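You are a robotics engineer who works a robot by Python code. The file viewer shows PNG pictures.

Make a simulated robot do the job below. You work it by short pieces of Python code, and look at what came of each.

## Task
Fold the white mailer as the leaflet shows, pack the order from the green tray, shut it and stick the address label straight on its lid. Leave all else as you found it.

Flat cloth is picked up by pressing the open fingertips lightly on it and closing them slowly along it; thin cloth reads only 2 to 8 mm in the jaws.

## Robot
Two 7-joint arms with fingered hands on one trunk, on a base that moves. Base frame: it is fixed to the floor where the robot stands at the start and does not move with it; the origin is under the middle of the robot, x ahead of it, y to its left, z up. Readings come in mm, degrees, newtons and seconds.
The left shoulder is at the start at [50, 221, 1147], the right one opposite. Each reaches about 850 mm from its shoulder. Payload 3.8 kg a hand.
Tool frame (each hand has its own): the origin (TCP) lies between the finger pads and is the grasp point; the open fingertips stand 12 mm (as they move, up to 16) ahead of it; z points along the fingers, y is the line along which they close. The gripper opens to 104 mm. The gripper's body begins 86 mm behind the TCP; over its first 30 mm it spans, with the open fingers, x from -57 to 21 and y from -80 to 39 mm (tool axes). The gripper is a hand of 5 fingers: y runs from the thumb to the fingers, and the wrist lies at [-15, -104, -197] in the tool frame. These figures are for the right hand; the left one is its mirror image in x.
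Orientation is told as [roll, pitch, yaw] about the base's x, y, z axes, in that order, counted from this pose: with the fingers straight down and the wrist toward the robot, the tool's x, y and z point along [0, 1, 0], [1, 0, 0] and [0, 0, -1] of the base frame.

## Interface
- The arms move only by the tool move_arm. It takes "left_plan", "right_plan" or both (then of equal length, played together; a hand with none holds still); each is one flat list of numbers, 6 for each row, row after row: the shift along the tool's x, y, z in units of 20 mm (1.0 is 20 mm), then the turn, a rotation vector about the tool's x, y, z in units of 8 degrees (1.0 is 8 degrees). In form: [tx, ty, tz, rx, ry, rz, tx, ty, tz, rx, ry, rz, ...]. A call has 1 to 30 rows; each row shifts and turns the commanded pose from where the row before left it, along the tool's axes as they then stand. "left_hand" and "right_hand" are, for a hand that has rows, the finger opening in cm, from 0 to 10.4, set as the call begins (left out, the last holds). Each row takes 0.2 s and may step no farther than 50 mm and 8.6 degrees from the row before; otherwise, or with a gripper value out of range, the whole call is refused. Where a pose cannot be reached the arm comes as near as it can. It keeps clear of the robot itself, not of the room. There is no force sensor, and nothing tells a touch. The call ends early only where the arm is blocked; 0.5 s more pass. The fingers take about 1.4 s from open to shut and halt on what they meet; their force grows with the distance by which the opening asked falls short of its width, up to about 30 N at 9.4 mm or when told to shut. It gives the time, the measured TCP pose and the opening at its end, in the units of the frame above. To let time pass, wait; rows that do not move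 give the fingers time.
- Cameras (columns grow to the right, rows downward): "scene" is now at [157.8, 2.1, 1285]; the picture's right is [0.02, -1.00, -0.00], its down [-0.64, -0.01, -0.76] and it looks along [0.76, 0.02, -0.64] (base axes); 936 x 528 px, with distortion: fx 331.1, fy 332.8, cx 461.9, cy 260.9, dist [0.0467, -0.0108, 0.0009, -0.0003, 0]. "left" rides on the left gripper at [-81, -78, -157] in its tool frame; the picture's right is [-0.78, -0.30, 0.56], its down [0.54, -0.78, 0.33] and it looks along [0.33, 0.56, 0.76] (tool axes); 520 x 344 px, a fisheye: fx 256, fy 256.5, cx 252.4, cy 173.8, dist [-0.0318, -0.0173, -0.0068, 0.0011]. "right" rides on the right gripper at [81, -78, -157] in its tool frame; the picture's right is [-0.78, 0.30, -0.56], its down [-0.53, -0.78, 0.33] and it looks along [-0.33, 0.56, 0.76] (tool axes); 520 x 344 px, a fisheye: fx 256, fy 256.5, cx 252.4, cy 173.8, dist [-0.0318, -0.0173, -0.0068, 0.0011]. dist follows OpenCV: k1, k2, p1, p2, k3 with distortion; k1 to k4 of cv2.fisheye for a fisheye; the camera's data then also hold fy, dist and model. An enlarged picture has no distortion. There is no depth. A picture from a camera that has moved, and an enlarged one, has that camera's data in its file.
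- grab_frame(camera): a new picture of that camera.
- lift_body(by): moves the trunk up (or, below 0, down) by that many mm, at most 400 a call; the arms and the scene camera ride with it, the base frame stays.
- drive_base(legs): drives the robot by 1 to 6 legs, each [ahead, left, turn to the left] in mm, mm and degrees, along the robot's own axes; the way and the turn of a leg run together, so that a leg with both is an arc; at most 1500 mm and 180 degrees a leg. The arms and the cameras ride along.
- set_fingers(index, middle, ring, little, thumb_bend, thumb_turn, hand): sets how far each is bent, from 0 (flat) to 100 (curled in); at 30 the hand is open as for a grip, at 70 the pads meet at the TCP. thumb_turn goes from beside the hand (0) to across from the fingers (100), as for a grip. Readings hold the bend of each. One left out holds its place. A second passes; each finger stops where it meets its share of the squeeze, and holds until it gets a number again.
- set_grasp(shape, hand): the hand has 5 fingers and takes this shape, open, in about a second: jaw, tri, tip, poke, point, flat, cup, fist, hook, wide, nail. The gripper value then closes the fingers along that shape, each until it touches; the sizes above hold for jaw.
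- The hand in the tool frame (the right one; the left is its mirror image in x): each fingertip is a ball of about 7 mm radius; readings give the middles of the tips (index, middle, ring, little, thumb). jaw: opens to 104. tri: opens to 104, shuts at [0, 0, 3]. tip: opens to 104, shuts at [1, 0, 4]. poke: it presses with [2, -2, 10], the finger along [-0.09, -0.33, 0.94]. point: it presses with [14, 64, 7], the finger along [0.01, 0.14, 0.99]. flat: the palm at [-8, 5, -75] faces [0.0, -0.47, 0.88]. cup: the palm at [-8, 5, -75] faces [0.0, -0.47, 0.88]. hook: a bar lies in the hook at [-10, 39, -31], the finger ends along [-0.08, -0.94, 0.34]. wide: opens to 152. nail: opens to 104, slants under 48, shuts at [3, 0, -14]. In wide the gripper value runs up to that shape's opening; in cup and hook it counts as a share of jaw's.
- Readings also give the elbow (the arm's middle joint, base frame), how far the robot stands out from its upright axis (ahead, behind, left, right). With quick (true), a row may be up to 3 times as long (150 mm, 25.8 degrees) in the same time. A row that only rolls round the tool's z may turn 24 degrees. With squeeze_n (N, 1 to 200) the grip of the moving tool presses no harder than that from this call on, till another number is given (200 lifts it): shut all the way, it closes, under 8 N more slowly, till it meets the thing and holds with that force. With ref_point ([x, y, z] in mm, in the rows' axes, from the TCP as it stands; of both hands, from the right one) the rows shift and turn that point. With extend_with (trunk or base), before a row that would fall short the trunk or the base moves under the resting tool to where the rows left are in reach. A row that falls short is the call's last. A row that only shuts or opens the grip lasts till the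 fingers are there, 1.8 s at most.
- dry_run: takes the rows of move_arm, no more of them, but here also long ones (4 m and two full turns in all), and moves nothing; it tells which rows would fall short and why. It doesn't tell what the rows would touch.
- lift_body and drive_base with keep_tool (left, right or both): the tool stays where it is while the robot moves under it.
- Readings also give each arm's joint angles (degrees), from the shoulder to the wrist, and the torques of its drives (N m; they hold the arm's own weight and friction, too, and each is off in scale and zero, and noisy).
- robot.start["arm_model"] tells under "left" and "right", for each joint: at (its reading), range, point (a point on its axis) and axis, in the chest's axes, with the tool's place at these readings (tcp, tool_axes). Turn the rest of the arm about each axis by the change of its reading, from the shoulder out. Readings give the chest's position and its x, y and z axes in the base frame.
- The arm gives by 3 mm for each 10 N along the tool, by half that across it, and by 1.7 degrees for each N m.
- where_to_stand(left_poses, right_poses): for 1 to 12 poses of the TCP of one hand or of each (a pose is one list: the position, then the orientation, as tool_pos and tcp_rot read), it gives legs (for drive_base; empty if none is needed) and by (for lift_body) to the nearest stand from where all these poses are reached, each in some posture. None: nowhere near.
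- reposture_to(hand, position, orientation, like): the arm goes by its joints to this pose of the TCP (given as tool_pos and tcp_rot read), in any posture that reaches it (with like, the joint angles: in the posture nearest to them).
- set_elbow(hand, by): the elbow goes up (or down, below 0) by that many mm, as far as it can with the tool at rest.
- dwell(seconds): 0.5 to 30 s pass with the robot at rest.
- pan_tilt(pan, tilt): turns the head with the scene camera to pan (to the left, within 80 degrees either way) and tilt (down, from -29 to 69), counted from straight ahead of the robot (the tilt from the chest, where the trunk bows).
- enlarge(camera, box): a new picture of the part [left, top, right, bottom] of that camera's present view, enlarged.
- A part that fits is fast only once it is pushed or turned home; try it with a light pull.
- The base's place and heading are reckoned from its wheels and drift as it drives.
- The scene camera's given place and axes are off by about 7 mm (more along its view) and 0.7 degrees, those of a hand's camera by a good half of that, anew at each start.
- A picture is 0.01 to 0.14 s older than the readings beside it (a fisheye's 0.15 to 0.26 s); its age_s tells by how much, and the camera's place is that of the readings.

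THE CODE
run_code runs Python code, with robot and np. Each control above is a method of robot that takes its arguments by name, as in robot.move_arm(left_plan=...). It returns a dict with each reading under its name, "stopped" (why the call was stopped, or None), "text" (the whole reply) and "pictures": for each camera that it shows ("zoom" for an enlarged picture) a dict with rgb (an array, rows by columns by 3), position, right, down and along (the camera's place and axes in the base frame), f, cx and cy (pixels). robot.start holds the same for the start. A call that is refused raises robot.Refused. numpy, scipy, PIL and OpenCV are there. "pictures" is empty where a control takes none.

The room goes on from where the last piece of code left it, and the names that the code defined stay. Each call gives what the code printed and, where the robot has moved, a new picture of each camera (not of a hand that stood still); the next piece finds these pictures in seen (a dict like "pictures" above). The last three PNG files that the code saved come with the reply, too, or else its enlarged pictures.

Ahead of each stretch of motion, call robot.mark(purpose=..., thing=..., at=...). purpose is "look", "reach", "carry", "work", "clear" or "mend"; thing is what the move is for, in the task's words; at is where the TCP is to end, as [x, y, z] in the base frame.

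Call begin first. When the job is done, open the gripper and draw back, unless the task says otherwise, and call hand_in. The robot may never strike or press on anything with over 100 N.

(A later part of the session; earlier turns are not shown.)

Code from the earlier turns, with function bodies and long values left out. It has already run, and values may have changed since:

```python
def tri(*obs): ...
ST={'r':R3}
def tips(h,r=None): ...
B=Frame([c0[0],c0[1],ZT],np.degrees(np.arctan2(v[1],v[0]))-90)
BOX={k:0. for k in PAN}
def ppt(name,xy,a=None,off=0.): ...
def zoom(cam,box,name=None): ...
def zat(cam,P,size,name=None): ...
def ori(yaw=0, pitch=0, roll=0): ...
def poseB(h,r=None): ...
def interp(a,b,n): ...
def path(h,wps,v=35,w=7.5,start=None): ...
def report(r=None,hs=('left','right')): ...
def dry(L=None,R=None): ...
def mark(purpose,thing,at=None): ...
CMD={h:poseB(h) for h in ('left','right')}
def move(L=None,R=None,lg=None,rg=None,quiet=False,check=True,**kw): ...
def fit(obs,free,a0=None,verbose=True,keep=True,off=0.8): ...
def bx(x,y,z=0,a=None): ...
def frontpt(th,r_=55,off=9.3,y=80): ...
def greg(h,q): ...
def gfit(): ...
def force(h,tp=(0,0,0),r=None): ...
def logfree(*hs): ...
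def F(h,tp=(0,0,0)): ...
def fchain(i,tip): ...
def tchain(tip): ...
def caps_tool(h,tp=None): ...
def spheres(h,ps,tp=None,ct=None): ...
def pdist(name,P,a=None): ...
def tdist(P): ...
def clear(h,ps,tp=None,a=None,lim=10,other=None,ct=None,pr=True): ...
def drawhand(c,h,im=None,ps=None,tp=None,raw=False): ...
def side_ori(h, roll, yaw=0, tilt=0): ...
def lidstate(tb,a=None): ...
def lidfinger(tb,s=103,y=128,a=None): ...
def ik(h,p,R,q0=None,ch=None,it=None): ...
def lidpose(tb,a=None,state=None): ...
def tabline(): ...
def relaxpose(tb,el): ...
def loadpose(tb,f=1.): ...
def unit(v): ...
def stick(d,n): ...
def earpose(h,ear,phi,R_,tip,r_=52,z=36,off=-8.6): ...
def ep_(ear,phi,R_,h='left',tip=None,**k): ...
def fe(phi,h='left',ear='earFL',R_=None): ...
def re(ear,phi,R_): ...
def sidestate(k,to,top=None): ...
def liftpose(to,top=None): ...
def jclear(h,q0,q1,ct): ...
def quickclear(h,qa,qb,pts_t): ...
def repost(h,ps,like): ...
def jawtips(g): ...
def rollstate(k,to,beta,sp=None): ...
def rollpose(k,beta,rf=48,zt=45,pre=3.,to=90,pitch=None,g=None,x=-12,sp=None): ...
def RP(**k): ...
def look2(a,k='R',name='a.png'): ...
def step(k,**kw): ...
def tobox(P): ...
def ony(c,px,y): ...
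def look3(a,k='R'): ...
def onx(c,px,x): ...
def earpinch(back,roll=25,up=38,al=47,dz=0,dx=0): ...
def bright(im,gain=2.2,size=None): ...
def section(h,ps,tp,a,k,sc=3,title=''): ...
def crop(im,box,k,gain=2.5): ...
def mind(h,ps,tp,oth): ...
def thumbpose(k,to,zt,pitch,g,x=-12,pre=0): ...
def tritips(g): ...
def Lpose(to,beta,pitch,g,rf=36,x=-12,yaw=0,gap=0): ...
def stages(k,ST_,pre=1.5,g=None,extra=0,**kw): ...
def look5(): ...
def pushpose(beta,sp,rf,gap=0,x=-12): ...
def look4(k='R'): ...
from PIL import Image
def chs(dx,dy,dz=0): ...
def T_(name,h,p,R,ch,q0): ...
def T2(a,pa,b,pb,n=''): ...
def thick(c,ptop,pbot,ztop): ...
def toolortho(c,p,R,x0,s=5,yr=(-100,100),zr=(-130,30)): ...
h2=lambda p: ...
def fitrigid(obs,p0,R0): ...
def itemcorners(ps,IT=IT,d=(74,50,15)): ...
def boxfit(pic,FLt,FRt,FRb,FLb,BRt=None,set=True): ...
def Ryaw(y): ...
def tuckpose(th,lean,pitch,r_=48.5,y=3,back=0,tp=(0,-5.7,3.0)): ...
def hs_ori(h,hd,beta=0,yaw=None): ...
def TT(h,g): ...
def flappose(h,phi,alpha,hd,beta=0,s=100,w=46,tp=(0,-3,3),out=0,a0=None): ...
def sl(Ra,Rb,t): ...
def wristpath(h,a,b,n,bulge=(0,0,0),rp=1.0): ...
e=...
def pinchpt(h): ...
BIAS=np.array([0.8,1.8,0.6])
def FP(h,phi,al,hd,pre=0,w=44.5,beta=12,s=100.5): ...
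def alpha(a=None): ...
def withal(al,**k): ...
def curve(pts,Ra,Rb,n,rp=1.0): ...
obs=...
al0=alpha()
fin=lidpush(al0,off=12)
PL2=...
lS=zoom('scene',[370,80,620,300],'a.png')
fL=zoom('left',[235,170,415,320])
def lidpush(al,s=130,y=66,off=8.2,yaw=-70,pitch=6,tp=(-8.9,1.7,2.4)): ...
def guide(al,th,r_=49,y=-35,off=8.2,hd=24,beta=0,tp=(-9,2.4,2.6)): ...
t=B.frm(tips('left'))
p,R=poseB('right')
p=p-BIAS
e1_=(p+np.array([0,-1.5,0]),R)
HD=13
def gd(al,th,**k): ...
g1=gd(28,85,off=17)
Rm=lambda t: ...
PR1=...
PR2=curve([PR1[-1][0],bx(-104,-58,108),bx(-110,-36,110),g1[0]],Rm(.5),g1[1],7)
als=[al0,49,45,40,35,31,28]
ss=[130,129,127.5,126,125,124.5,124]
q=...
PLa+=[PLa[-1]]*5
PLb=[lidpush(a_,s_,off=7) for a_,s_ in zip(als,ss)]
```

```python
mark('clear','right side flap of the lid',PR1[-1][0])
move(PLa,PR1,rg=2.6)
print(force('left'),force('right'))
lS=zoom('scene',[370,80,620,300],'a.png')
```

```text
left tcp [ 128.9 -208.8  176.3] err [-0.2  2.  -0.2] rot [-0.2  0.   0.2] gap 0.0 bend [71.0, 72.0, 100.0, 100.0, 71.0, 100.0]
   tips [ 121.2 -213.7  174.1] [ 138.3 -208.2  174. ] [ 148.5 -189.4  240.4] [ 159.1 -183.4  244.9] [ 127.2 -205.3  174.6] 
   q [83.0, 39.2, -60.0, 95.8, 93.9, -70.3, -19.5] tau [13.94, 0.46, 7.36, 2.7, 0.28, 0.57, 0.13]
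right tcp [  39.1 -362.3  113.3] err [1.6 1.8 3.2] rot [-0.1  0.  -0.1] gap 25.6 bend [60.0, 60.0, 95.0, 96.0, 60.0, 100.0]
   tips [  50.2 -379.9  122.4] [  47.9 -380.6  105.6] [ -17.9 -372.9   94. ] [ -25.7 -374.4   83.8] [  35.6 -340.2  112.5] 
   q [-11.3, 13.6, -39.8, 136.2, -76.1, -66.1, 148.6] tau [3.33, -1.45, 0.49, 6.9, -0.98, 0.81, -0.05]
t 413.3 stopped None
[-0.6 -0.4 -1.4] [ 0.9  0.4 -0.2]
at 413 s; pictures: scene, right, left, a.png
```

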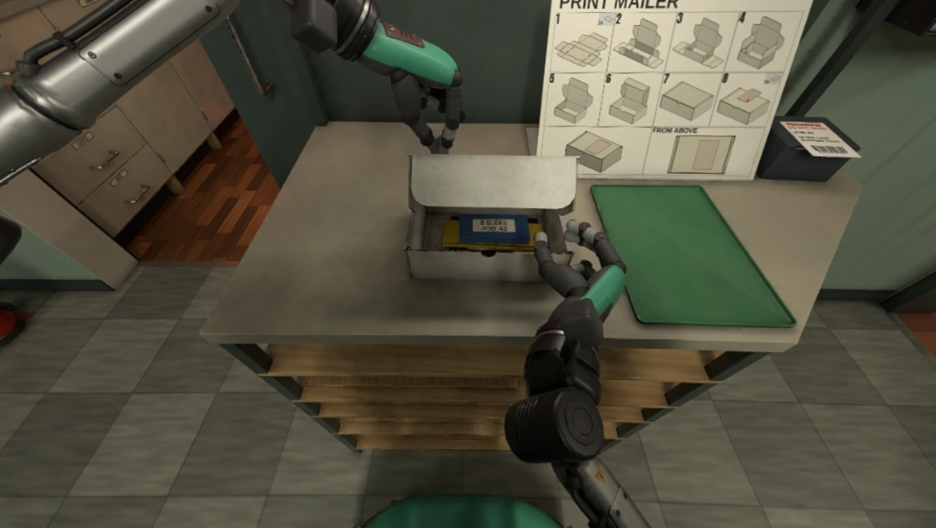

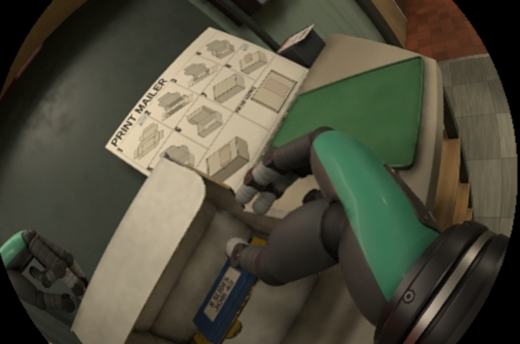

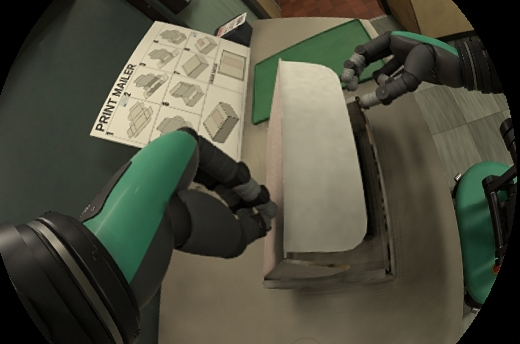

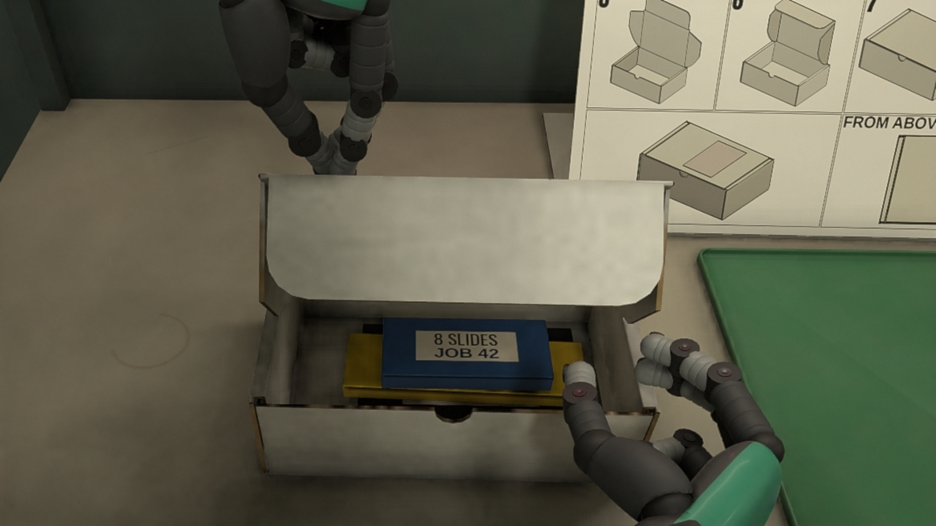

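```python
g1=gd(28,85,off=22); g1=(g1[0]+np.array([0,0,-5.]),g1[1])
PR2=curve([PR1[-1][0],bx(-104,-58,106),bx(-112,-36,107),g1[0]],Rm(.5),g1[1],7)
mark('work','lid of the mailer (push it down)',PLb[-1][0])
move(PLb,PR2,rg=0)
print(force('left'),force('right'))
lS=zoom('scene',[370,120,620,310],'a.png')
fL=zoom('left',[240,30,440,320]); bright(fL['rgb'],1.7,(1040,1040)).save('b.png')
```

```text
left tcp [  99.2 -210.7  135.4] err [0.6 0.2 0.5] rot [-0.2  0.   0.2] gap 0.0 bend [71.0, 72.0, 100.0, 100.0, 71.0, 100.0]
   tips [  91.5 -215.6  133.2] [ 108.5 -210.   133.1] [ 118.7 -191.2  199.5] [ 129.3 -185.3  204. ] [  97.4 -207.2  133.7] 
   q [77.4, 44.2, -61.2, 104.9, 90.8, -65.5, -16.7] tau [12.98, 1.18, 6.67, 1.91, 0.27, 0.39, -0.01]
right tcp [  22.7 -301.1  113.7] err [1.5 2.2 2.3] rot [-0.1 -0.   0.1] gap 0.2 bend [71.0, 71.0, 98.0, 99.0, 70.0, 100.0]
   tips [  26.3 -301.   122.3] [  26.2 -302.7  104.7] [ -36.7 -307.9   88.7] [ -42.9 -309.8   78.4] [  23.1 -297.5  113.8] 
   q [-2.6, 8.2, -53.7, 124.3, -89.5, -78.7, 158.1] tau [3.82, -4.03, 0.15, 7.45, -1.13, 0.68, -0.1]
t 415.2 stopped None
[-0.8  0.2 -2.2] [-0.   0.3  0.1]
at 415 s; pictures: scene, right, left, a.png, b.png
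```

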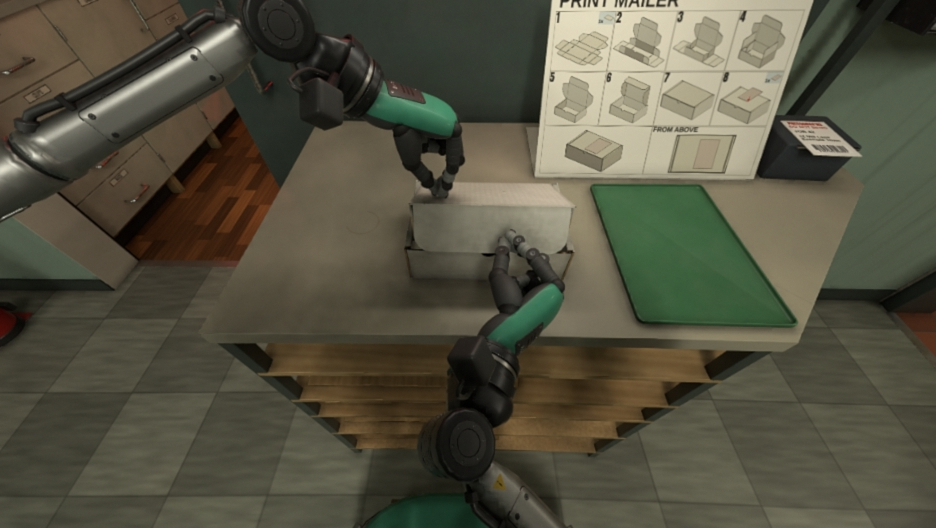

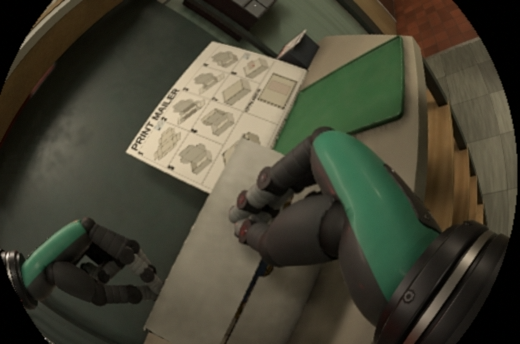

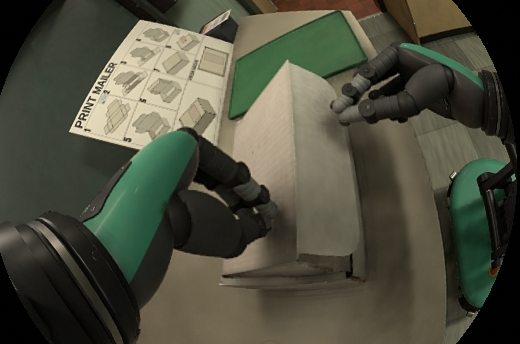

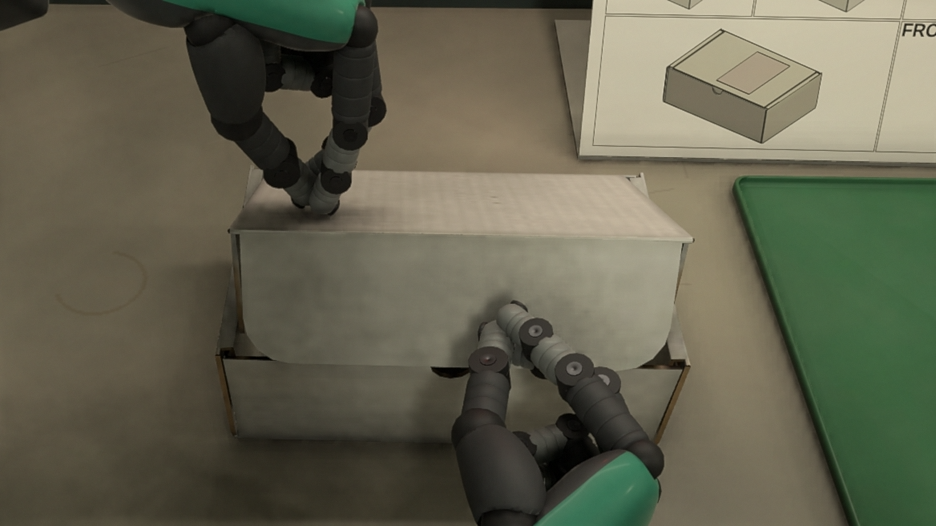

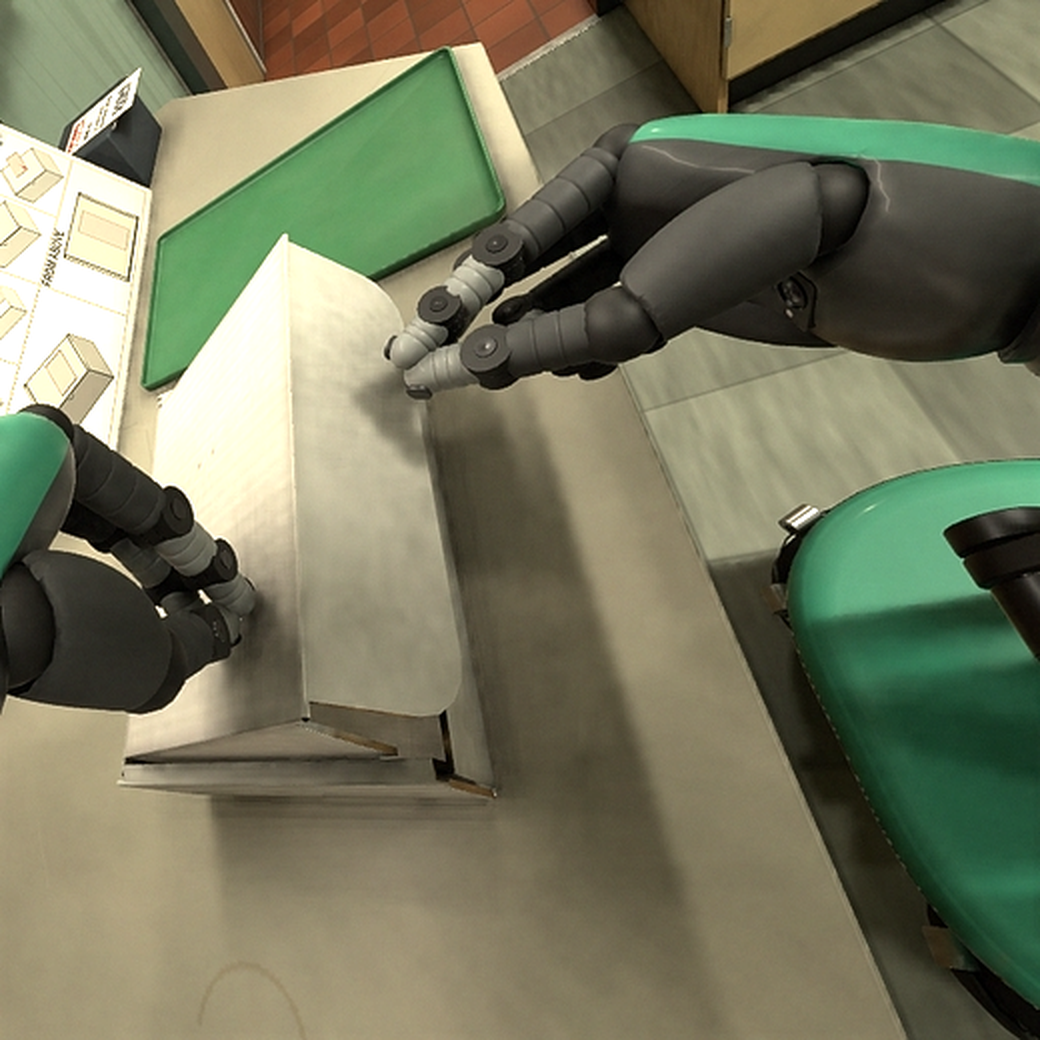

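```python
obs=[(lS,(228,231),'lid',(286,105.5),-1),(lS,(695,240),'lid',(286,-105.5),-1),(lS,(278,362),'tuck',(349,79),-1),(lS,(636,369),'tuck',(349,-79),-1),(lS,(215,355),'outL',(-74.5,183),-1),(lS,(691,364),'outR',(-74.5,-183),-1),(lS,(235,436),'outL',(-74.5,114.5),-1),
 (fL,h2((305,722)),'lid',(286,105.5),-1),(fL,h2((284,234)),'lid',(286,-105.5),-1),(fL,h2((494,798)),'outL',(-74.5,114.5),-1),(fL,h2((458,697)),'tuck',(347,88),-1)]
a=withal(28); fit(obs,['x','y','yaw','lid','tuck'],a0=a,keep=True); al1=alpha(); print(al1)
print('tip',tobox(ppt('tuck',(349,0),None,-1)).round(1),' at 105:',tobox(ppt('tuck',(349,0),withal(al1,tuck=105),-1)).round(1))
def gd(al,th,r_=49,off=8.2):
    p_,R_=guide(al,th,r_=r_,y=-22,hd=HD,off=off); return (p_-np.array([0.7,0.4,1.7]),R_)
G=[gd(al1,85,off=11),gd(al1,91),gd(al1,98),gd(al1,104),gd(al1,108)]
print([tobox(g[0]).round(1) for g in G],tobox(CMD['right'][0]))
mark('work','front tuck of the lid (guide it behind the front wall)',G[-1][0])
move(R=G)
print(force('left'),force('right'))
lS=zoom('scene',[370,120,620,310],'a.png')
fL=zoom('left',[270,190,390,310]); bright(fL['rgb'],1.9,(1040,1040)).save('b.png')
```

```text
{'x': 123.0, 'y': -280.8, 'yaw': 0.3, 'lid': 64.8, 'tuck': 88.7} res [1.  1.6 5.  9.  1.9 2.6 0.6 0.6 1.1 1.7 2.7]
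25.902770655996278
tip [-84.9   0.   76.8]  at 105: [-68.1  -0.   70.7]
[array([-94.4, -22.4, 102.7]), array([-87.9, -22.4,  98.1]), array([-82.6, -22.4,  95. ]), array([-77.9, -22.4,  92.8]), array([-74.6, -22.4,  91.7])] [-101.8  -22.   111.4]
right tcp [  48.5 -301.8   92.4] err [0.1 1.8 0.7] rot [-0.1 -0.   0. ] gap 0.2 bend [71.0, 72.0, 100.0, 100.0, 70.0, 100.0]
   tips [  52.1 -301.7  101. ] [  51.7 -302.3   82.5] [ -16.4 -313.6   67.3] [ -20.8 -311.8   55.8] [  48.9 -298.2   92.5] 
   q [-0.1, 7.6, -50.8, 119.1, -87.1, -76.6, 161.4] tau [4.77, -4.68, 1.17, 7.03, -0.86, 0.63, -0.17]
t 416.5 stopped None
[-0.5  0.1 -1. ] [ 3.2  0.  -1. ]
at 417 s; pictures: scene, right, a.png, b.png
```

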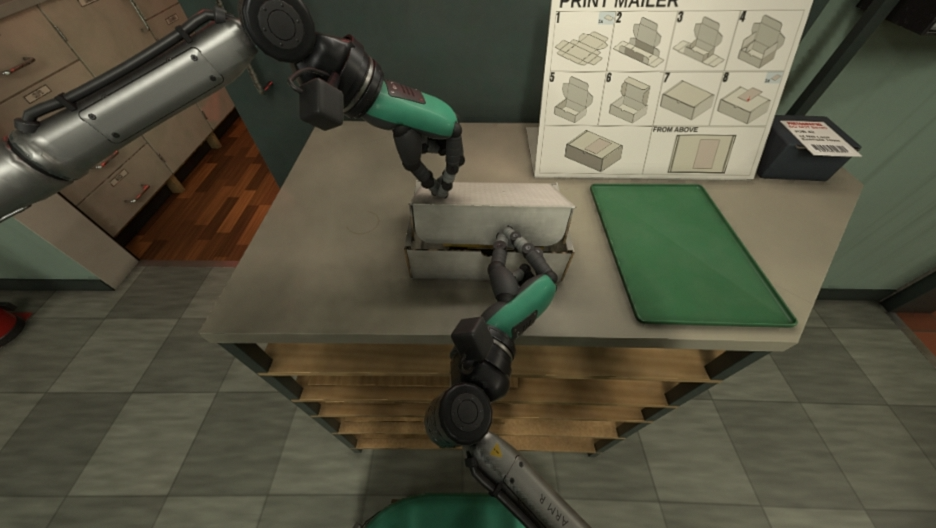

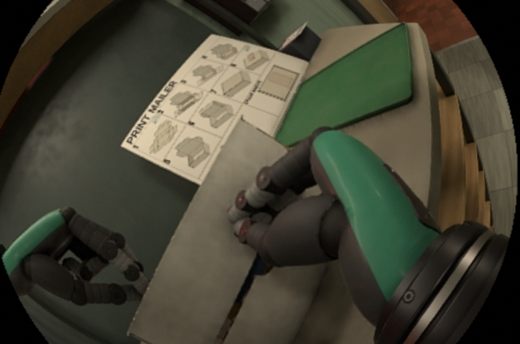

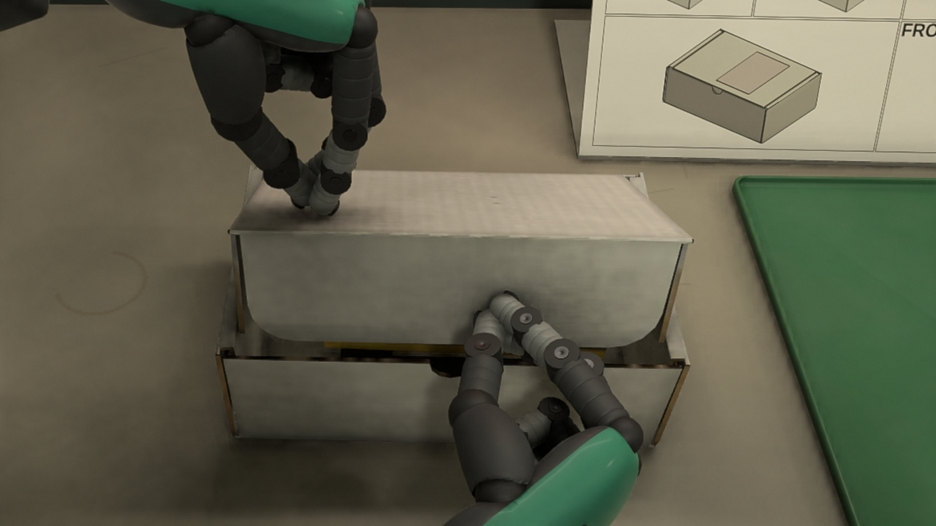

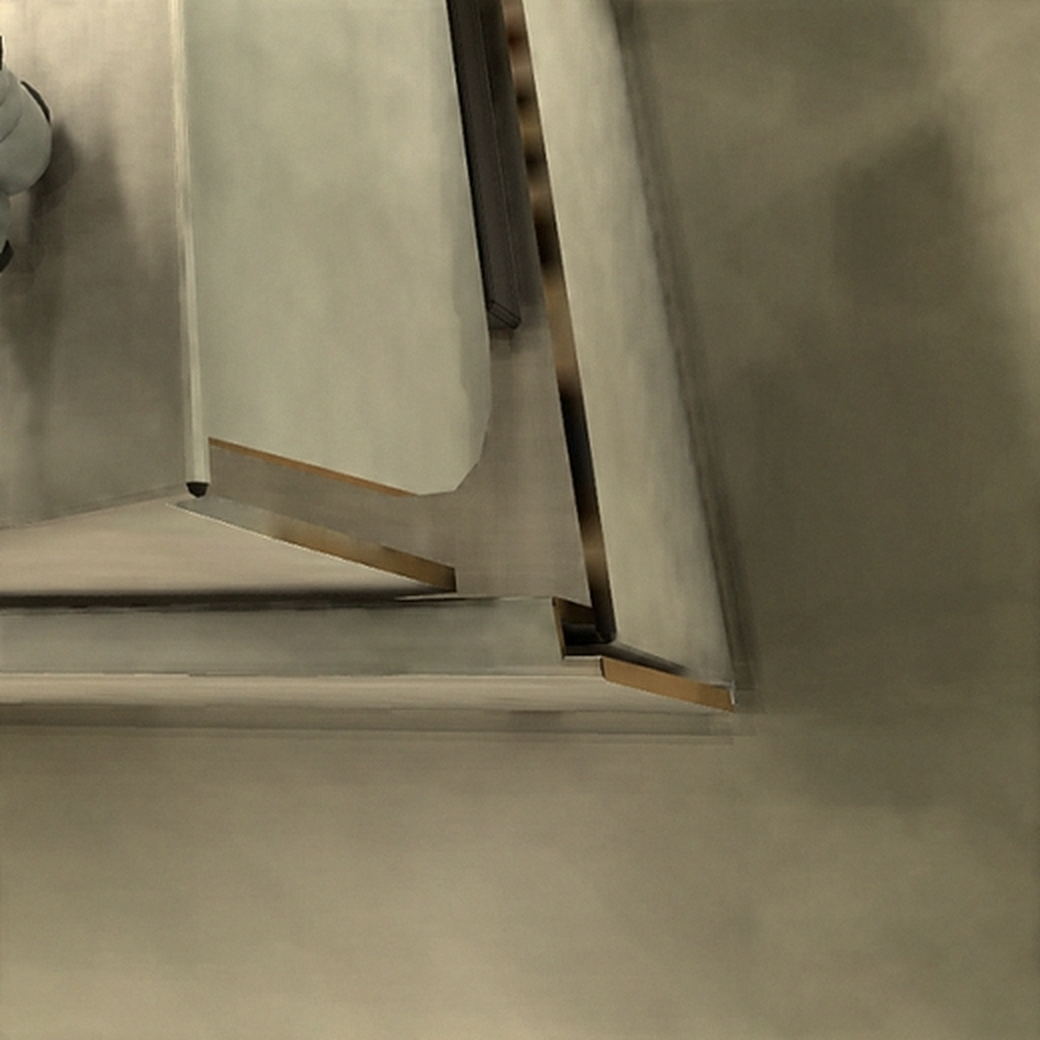

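```python
PLc=[lidpush(a_,124,off=9) for a_ in (24,21,18,14,10,6,3,1)]
p,R=CMD['right']
PRc=[(p+np.array(d,float),R) for d in [(-1,0,0),(-3,0,0),(-7,0,0),(-14,0,1),(-22,-2,3),(-28,-6,6),(-32,-12,10),(-34,-20,14)]]
mark('work','lid of the mailer (push it shut)',PLc[-1][0])
move(PLc,PRc)
print(force('left'),force('right'))
lS=zoom('scene',[370,140,620,310],'a.png')
fL=zoom('left',[200,60,420,320]); bright(fL['rgb'],1.7,(1040,1040)).save('b.png')
fR=zoom('right',[120,120,320,344]); bright(fR['rgb'],1.7,(1040,1040)).save('c.png')
```

```text
left tcp [  80.5 -209.2   82.1] err [-0.4  1.7  0.4] rot [-0.1  0.1  0. ] gap 0.0 bend [71.0, 71.0, 100.0, 100.0, 72.0, 100.0]
   tips [  72.8 -214.1   79.9] [  89.8 -208.5   79.8] [ 100.1 -189.9  146.2] [ 110.7 -183.9  150.7] [  78.9 -206.5   80.7] 
   q [71.7, 47.3, -64.2, 109.1, 86.9, -59.4, -17.0] tau [12.81, 0.97, 6.78, 2.28, 0.06, 0.38, 0.1]
right tcp [  15.9 -321.   107.3] err [1.5 2.6 1.6] rot [-0.   0.1  0.1] gap 0.2 bend [71.0, 72.0, 100.0, 100.0, 70.0, 100.0]
   tips [  19.5 -320.8  115.9] [  19.1 -321.4   97.4] [ -49.  -332.8   82.3] [ -53.5 -331.    70.8] [  16.3 -317.4  107.4] 
   q [-5.2, 12.3, -52.1, 127.2, -88.8, -77.9, 160.0] tau [3.16, -2.82, 0.5, 7.28, -1.23, 0.52, -0.09]
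t 418.5 stopped None
[-0.3  0.4 -2.2] [-0.7 -0.2  0.1]
at 419 s; pictures: scene, right, left, a.png, b.png, c.png
```

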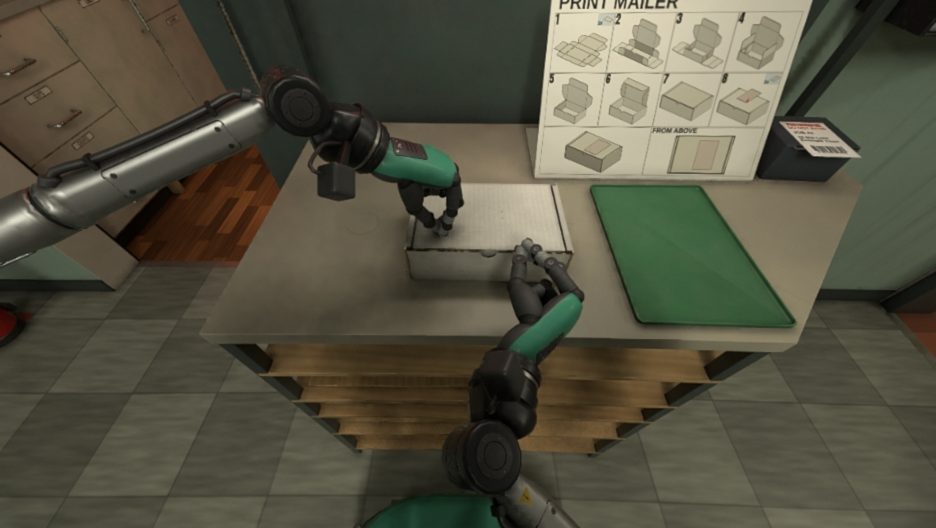

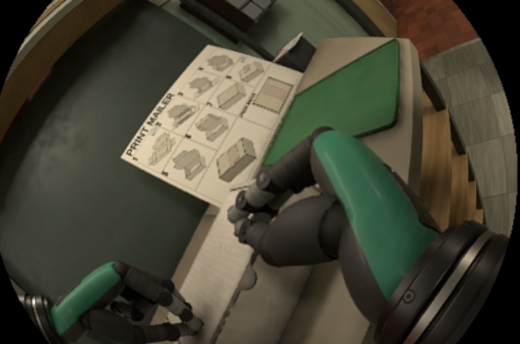

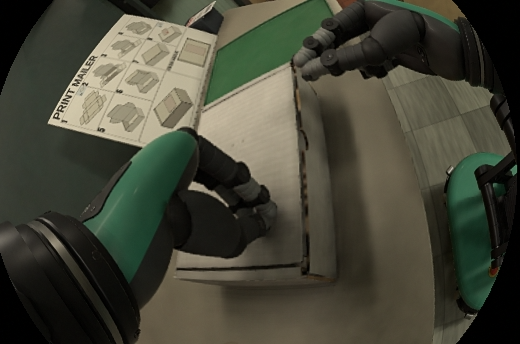

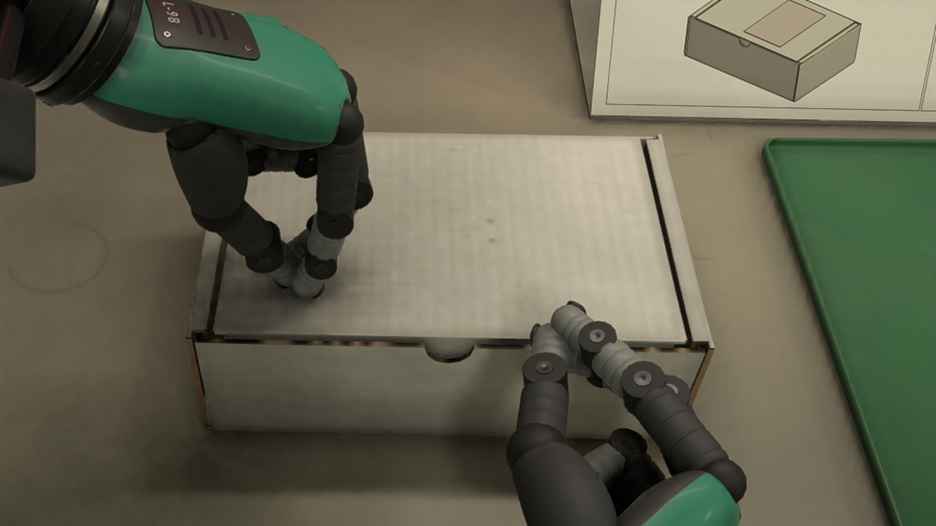

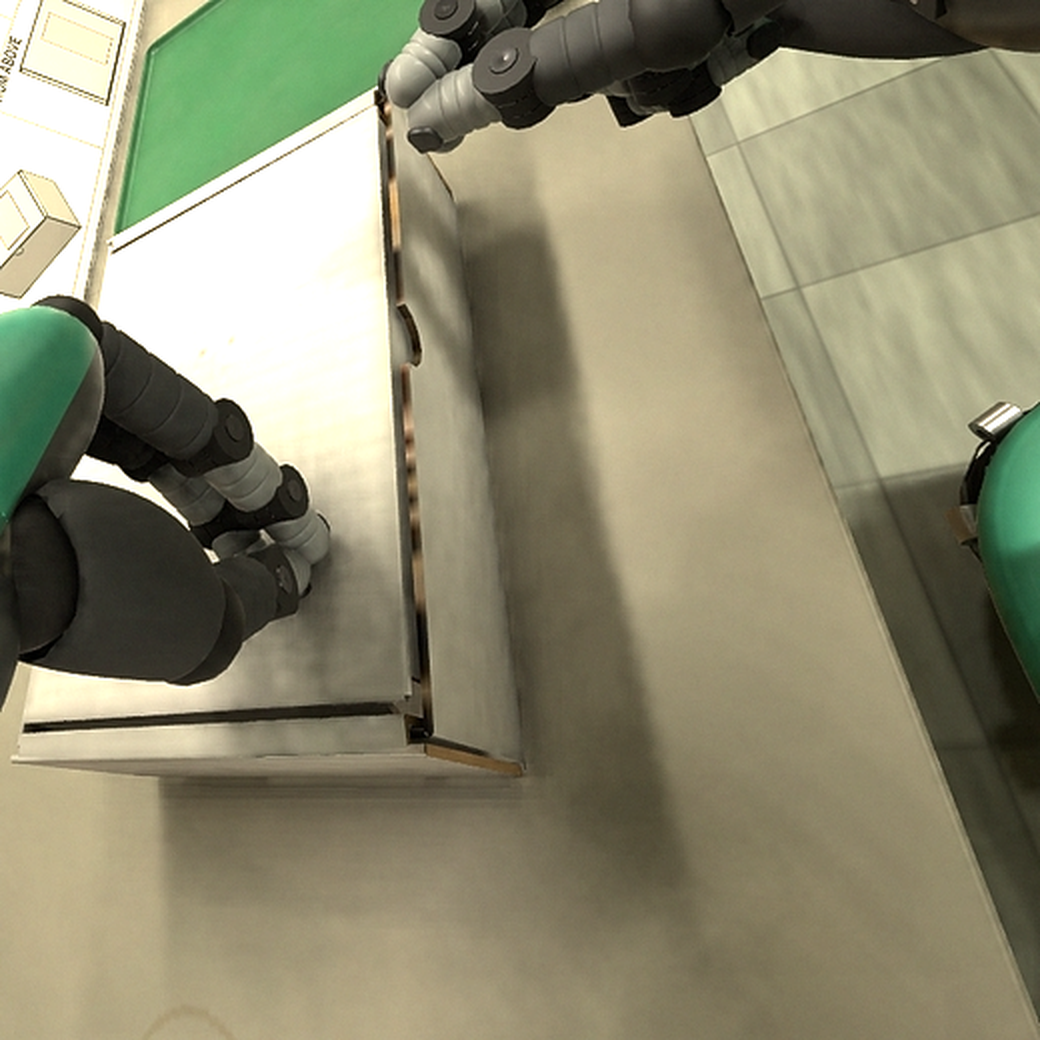

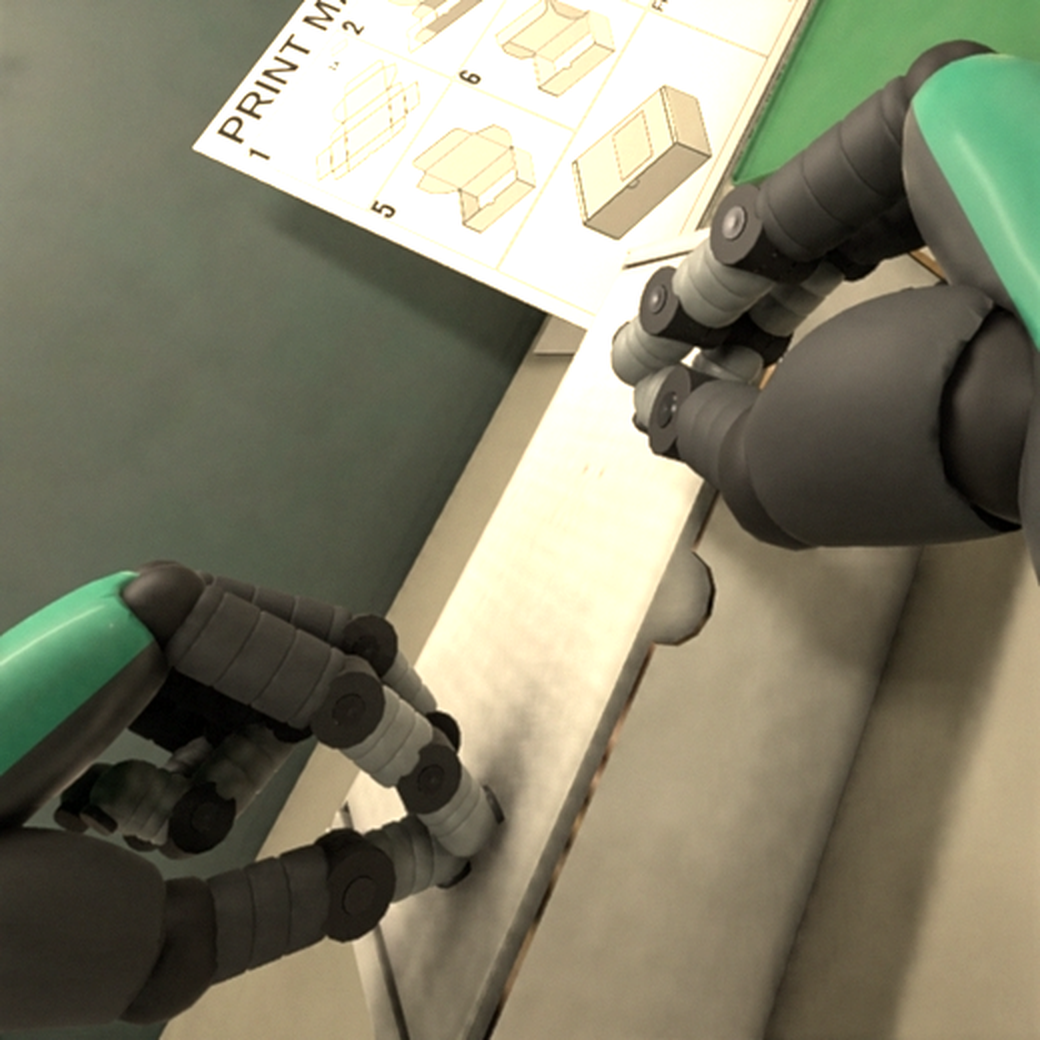

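```python
labS=zoom('scene',[760,105,880,185],'a.png')
labR=zat('right',np.array([320,-870,78.]),50); A1=bright(labR['rgb'],1.5,(900,900))
labL=zat('left',np.array([320,-870,78.]),44); A2=bright(labL['rgb'],1.5,(900,900))
W_=Image.new('RGB',(1800,900)); W_.paste(A1,(0,0)); W_.paste(A2,(900,0)); W_.save('b.png')
e=zat('right',bx(-70,105,70),40); bright(e['rgb'],1.7,(800,800)).save('c.png')
```

```text
Traceback (most recent call last):
  File "code302", line 5, in <module>
    e=zat('right',bx(-70,105,70),40); bright(e['rgb'],1.7,(800,800)).save('c.png')
  File "code19", line 53, in zat
    return zoom(cam,[max(0,u[0]-sx),max(0,u[1]-sy),min(W,u[0]+sx),min(H,u[1]+sy)],name)
  File "code19", line 45, in zoom
    z=robot.enlarge(camera=cam,box=[int(b) for b in box])['pictures']['zoom']; z['name']=cam
      ~~~~~~~~~~~~~^^^^^^^^^^^^^^^^^^^^^^^^^^^^^^^^^^^^^^
Refused: 348 is not a number from 0 to 344
at 419 s; pictures: a.png, b.png
```

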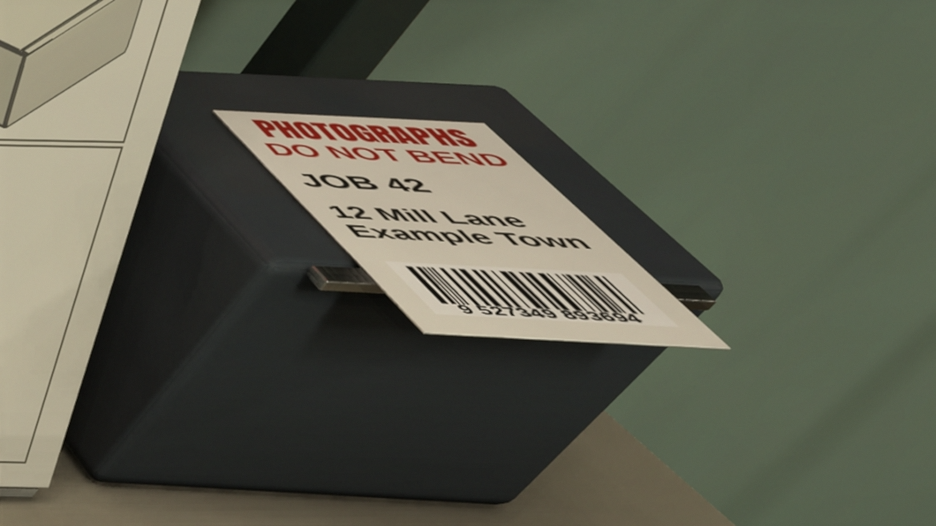

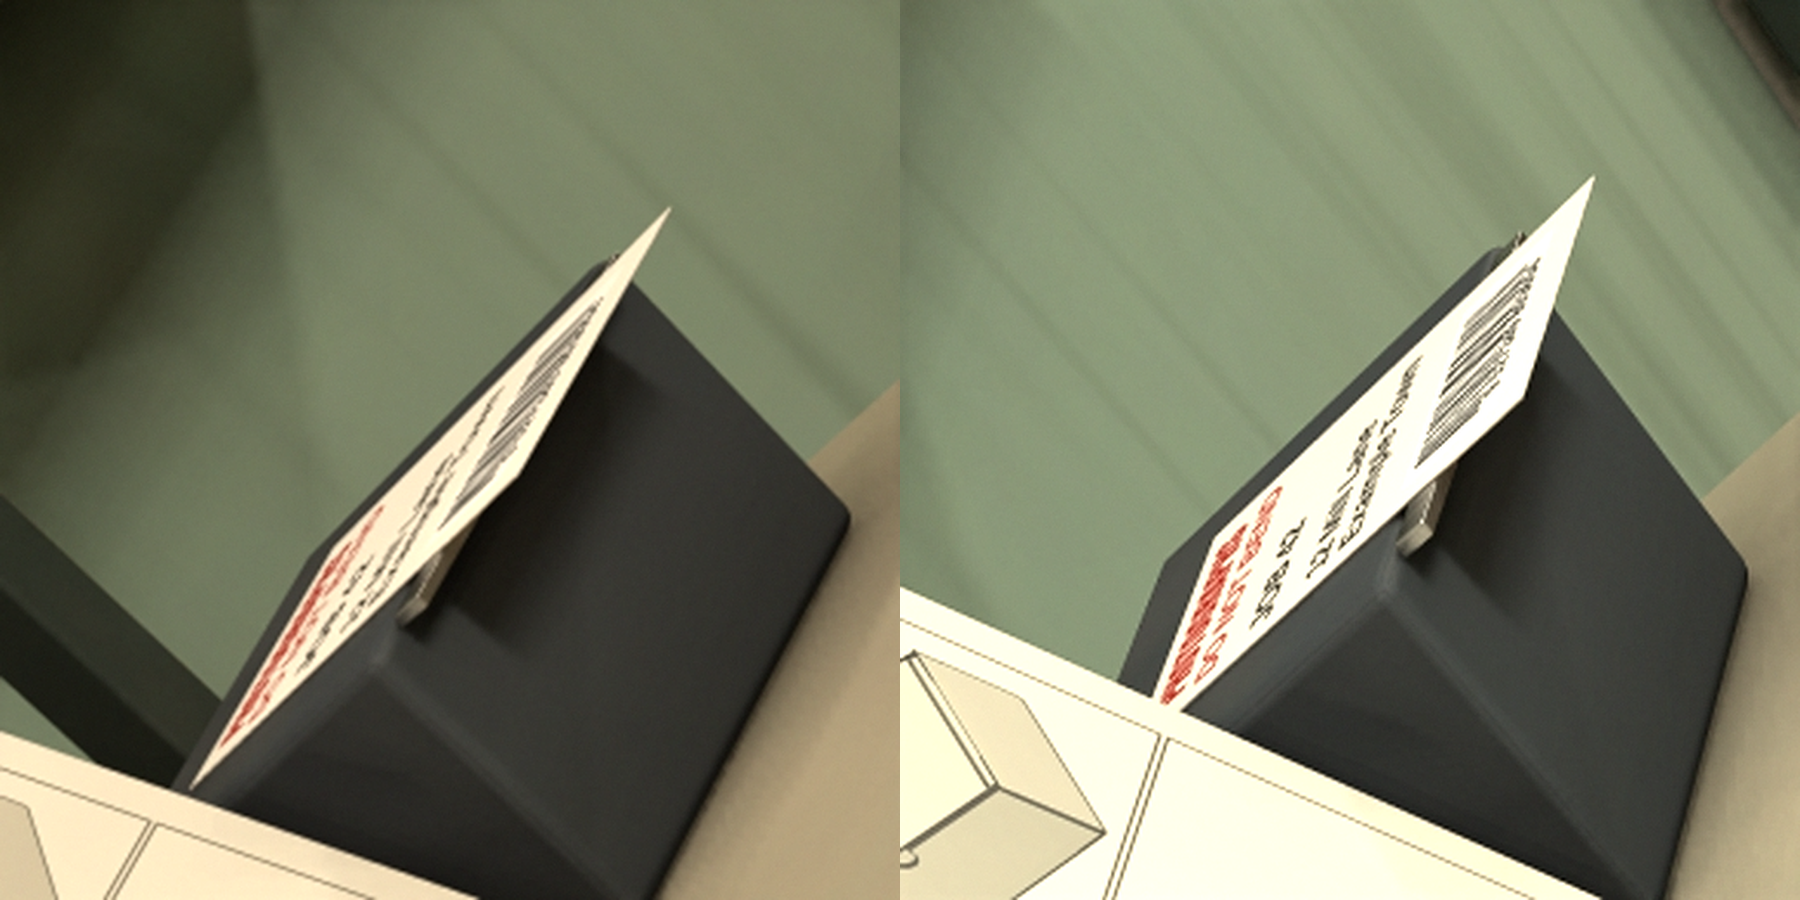

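```python
cs,cR,cL=B.cam(labS),B.cam(labR),B.cam(labL)
s9=lambda p:(np.array(p)+.5)*520/900-.5
pts={'FarL':[(cs,(213,110)),(cR,s9((190,789)))],'FarR':[(cs,(485,123)),(cR,s9((333,548))),(cL,s9((314,541)))],
'NearR':[(cs,(731,349)),(cR,s9((671,206))),(cL,s9((695,175)))],'NearL':[(cs,(424,333)),(cR,s9((523,470))),(cL,s9((626,396)))],
'bar':[(cs,(321,283)),(cR,s9((416,612))),(cL,s9((524,540)))],'disp top corner':[(cs,(270,266)),(cR,s9((378,662))),(cL,s9((483,597)))],'disp foot R':[(cs,(510,502)),(cR,s9((850,518))),(cL,s9((848,572)))]}
LP={}
for k,v in pts.items(): P,e=tri(*v); LP[k]=P; print(k,P.round(1),e)
Lc=np.array([LP[k] for k in ('FarL','FarR','NearR','NearL')]); print([np.linalg.norm(Lc[i]-Lc[(i+1)%4]).round(1) for i in range(4)])
print(report())
```

```text
FarL [ 388.7 -840.2   77.4] [0.3, 0.3]
FarR [ 394.3 -925.2   72. ] [0.6, 3.8, 3.9]
NearR [ 279.4 -917.9   72.2] [0.4, 3.0, 3.1]
NearL [ 283.6 -842.7   71.7] [0.4, 3.0, 3.1]
bar [ 312.3 -833.4   68.7] [0.7, 3.2, 3.4]
disp top corner [ 321.7 -826.2   68.1] [0.4, 3.5, 3.3]
disp foot R [ 312.2 -940.3   -2.1] [0.7, 3.2, 3.4]
[np.float64(85.3), np.float64(115.2), np.float64(75.3), np.float64(105.3)]
left tcp [  80.5 -209.2   82.1] err [-0.4  1.7  0.4] rot [-0.1  0.1  0. ] gap 0.0 bend [71.0, 71.0, 100.0, 100.0, 72.0, 100.0]
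   tips [  72.8 -214.1   79.9] [  89.8 -208.5   79.8] [ 100.1 -189.9  146.2] [ 110.7 -183.9  150.7] [  78.9 -206.5   80.7] 
   q [71.7, 47.3, -64.2, 109.1, 86.9, -59.4, -17.0] tau [12.81, 0.97, 6.78, 2.28, 0.06, 0.38, 0.1]
right tcp [  15.9 -321.   107.3] err [1.5 2.6 1.6] rot [-0.   0.1  0.1] gap 0.2 bend [71.0, 72.0, 100.0, 100.0, 70.0, 100.0]
   tips [  19.5 -320.8  115.9] [  19.1 -321.4   97.4] [ -49.  -332.8   82.3] [ -53.5 -331.    70.8] [  16.3 -317.4  107.4] 
   q [-5.2, 12.3, -52.1, 127.2, -88.8, -77.9, 160.0] tau [3.16, -2.82, 0.5, 7.28, -1.23, 0.52, -0.09]
t 418.5 stopped None
None
at 419 s; pictures: none, as the robot has not moved
```

```python
BOX.update(lid=90.7,tuck=90)
LN=np.array([277.,-875,75]); Rl=ori(-2,62)
preLab=(LN+np.array([-42,0,6]),Rl)
PRl=wristpath('right',CMD['right'],preLab,22,bulge=(0,0,55),rp=0.8)
q=np.array(ST['r']['right_joint angles'])
for ps in PRl:
    q,e1,e2,Pj=ik('right',*ps,q); print(ps[0].round(),q.round().astype(int),round(e1,1),Pj[3].round(),Pj[5].round(),end=' '); clear('right',ps,tritips(30),lim=30)
pl,Rl_=CMD['left']
PLl=[(pl+np.array([0,0,-1.5]),Rl_)]+[(pl+np.array([0,0,-3.]),Rl_)]*(len(PRl)-1)
print(dry(PLl,PRl)); print(dry(R=PRl+interp(preLab,(LN+np.array([12,0,0]),Rl),4)))
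```

```text
[  25. -346.  118.] [ -7  15 -47 131 -87 -74 152] 0.0 [-394. -540.   14.] [-192. -295.  100.]    right 
[  36. -370.  128.] [ -8  18 -42 135 -84 -69 146] 0.0 [-399. -555.   18.] [-182. -323.  108.]    right 
[  46. -394.  136.] [-10  20 -36 137 -80 -65 141] 0.0 [-402. -568.   23.] [-172. -351.  115.]    right 
[  56. -418.  143.] [-11  22 -30 139 -75 -61 136] 0.0 [-405. -581.   28.] [-163. -379.  122.]    right 
[  67. -443.  149.] [-12  24 -24 141 -70 -57 131] 0.0 [-408. -593.   33.] [-153. -407.  127.]    right 
[  77. -467.  154.] [-13  26 -17 141 -65 -53 128] 0.0 [-409. -606.   39.] [-143. -435.  132.]    right 
[  87. -492.  157.] [-14  28 -11 141 -59 -49 124] 0.0 [-410. -619.   46.] [-134. -463.  135.]    right 
[  97. -516.  159.] [-15  30  -5 140 -55 -45 121] 0.0 [-409. -631.   53.] [-124. -491.  138.]    right 
[ 107. -541.  161.] [-15  32   1 138 -50 -41 119] 0.0 [-409. -643.   60.] [-114. -519.  140.]    right 
[ 117. -566.  161.] [-16  35   6 135 -47 -36 116] 0.0 [-407. -654.   67.] [-105. -547.  141.]    right 
[ 127. -591.  160.] [-16  36  10 132 -44 -32 114] 0.0 [-405. -663.   74.] [ -95. -575.  141.]    right 
[ 137. -616.  158.] [-16  38  14 128 -42 -27 113] 0.0 [-402. -671.   80.] [ -85. -603.  140.]    right 
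[ 147. -642.  155.] [-15  39  17 124 -41 -23 111] 0.0 [-397. -678.   84.] [ -76. -631.  138.]    right 
[ 157. -667.  151.] [-14  41  19 119 -40 -17 110] 0.0 [-391. -682.   87.] [ -66. -659.  136.]    right 
[ 167. -692.  146.] [-12  41  20 114 -41 -12 108] 0.0 [-383. -685.   88.] [ -56. -687.  132.]    right 
[ 177. -718.  139.] [ -9  41  21 108 -41  -6 106] 0.0 [-372. -686.   87.] [ -47. -715.  127.]    right 
[ 186. -744.  132.] [ -5  41  22 102 -42   0 103] 0.0 [-359. -685.   85.] [ -37. -742.  122.]    right 
[ 196. -770.  124.] [ -1  41  22  95 -43   6 100] 0.0 [-343. -684.   83.] [ -27. -770.  116.]    right 
[ 206. -796.  115.] [  4  41  23  87 -44  13  96] 0.0 [-324. -682.   82.] [ -18. -798.  109.]    right 
[ 216. -822.  104.] [ 10  40  23  79 -45  19  90] 0.0 [-303. -681.   84.] [  -8. -826.  100.]    right 
[ 225. -849.   93.] [ 16  41  22  68 -45  26  85] 0.0 [-278. -681.   90.] [   2. -854.   91.]    right 
[ 235. -875.   81.] [ 25  41  21  56 -46  34  78] 0.0 [-250. -683.  103.] [  11. -882.   81.]    right 
right hand would fall short: row 19, 20, 21, 22 (row 19: joint 7 at its end (1 is at the shoulder); short by 23.0 mm and 3.0 degrees; another posture of the arm reaches the last pose; with extend_with the robot looks for a place from which the rows are in reach)
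left fingertips at the last pose, as now bent (base frame): [[583.0, 758.0, 928.0], [601.0, 757.0, 928.0], [618.0, 770.0, 995.0], [630.0, 772.0, 999.0], [592.0, 763.0, 928.0]]
right fingertips at the last pose, as now bent (base frame): [[483.0, 96.0, 933.0], [474.0, 80.0, 933.0], [410.0, 92.0, 961.0], [401.0, 83.0, 961.0], [475.0, 89.0, 929.0]]
right hand would fall short: row 19, 20, 21, 22, 24, 26 (row 19: joint 7 at its end (1 is at the shoulder); short by 23.0 mm and 3.0 degrees; another posture of the arm reaches the last pose; with extend_with the robot looks for a place from which the rows are in reach)
right fingertips at the last pose, as now bent (base frame): [[533.0, 75.0, 927.0], [524.0, 59.0, 927.0], [460.0, 71.0, 955.0], [451.0, 62.0, 955.0], [525.0, 68.0, 923.0]]
at 419 s; pictures: scene
```

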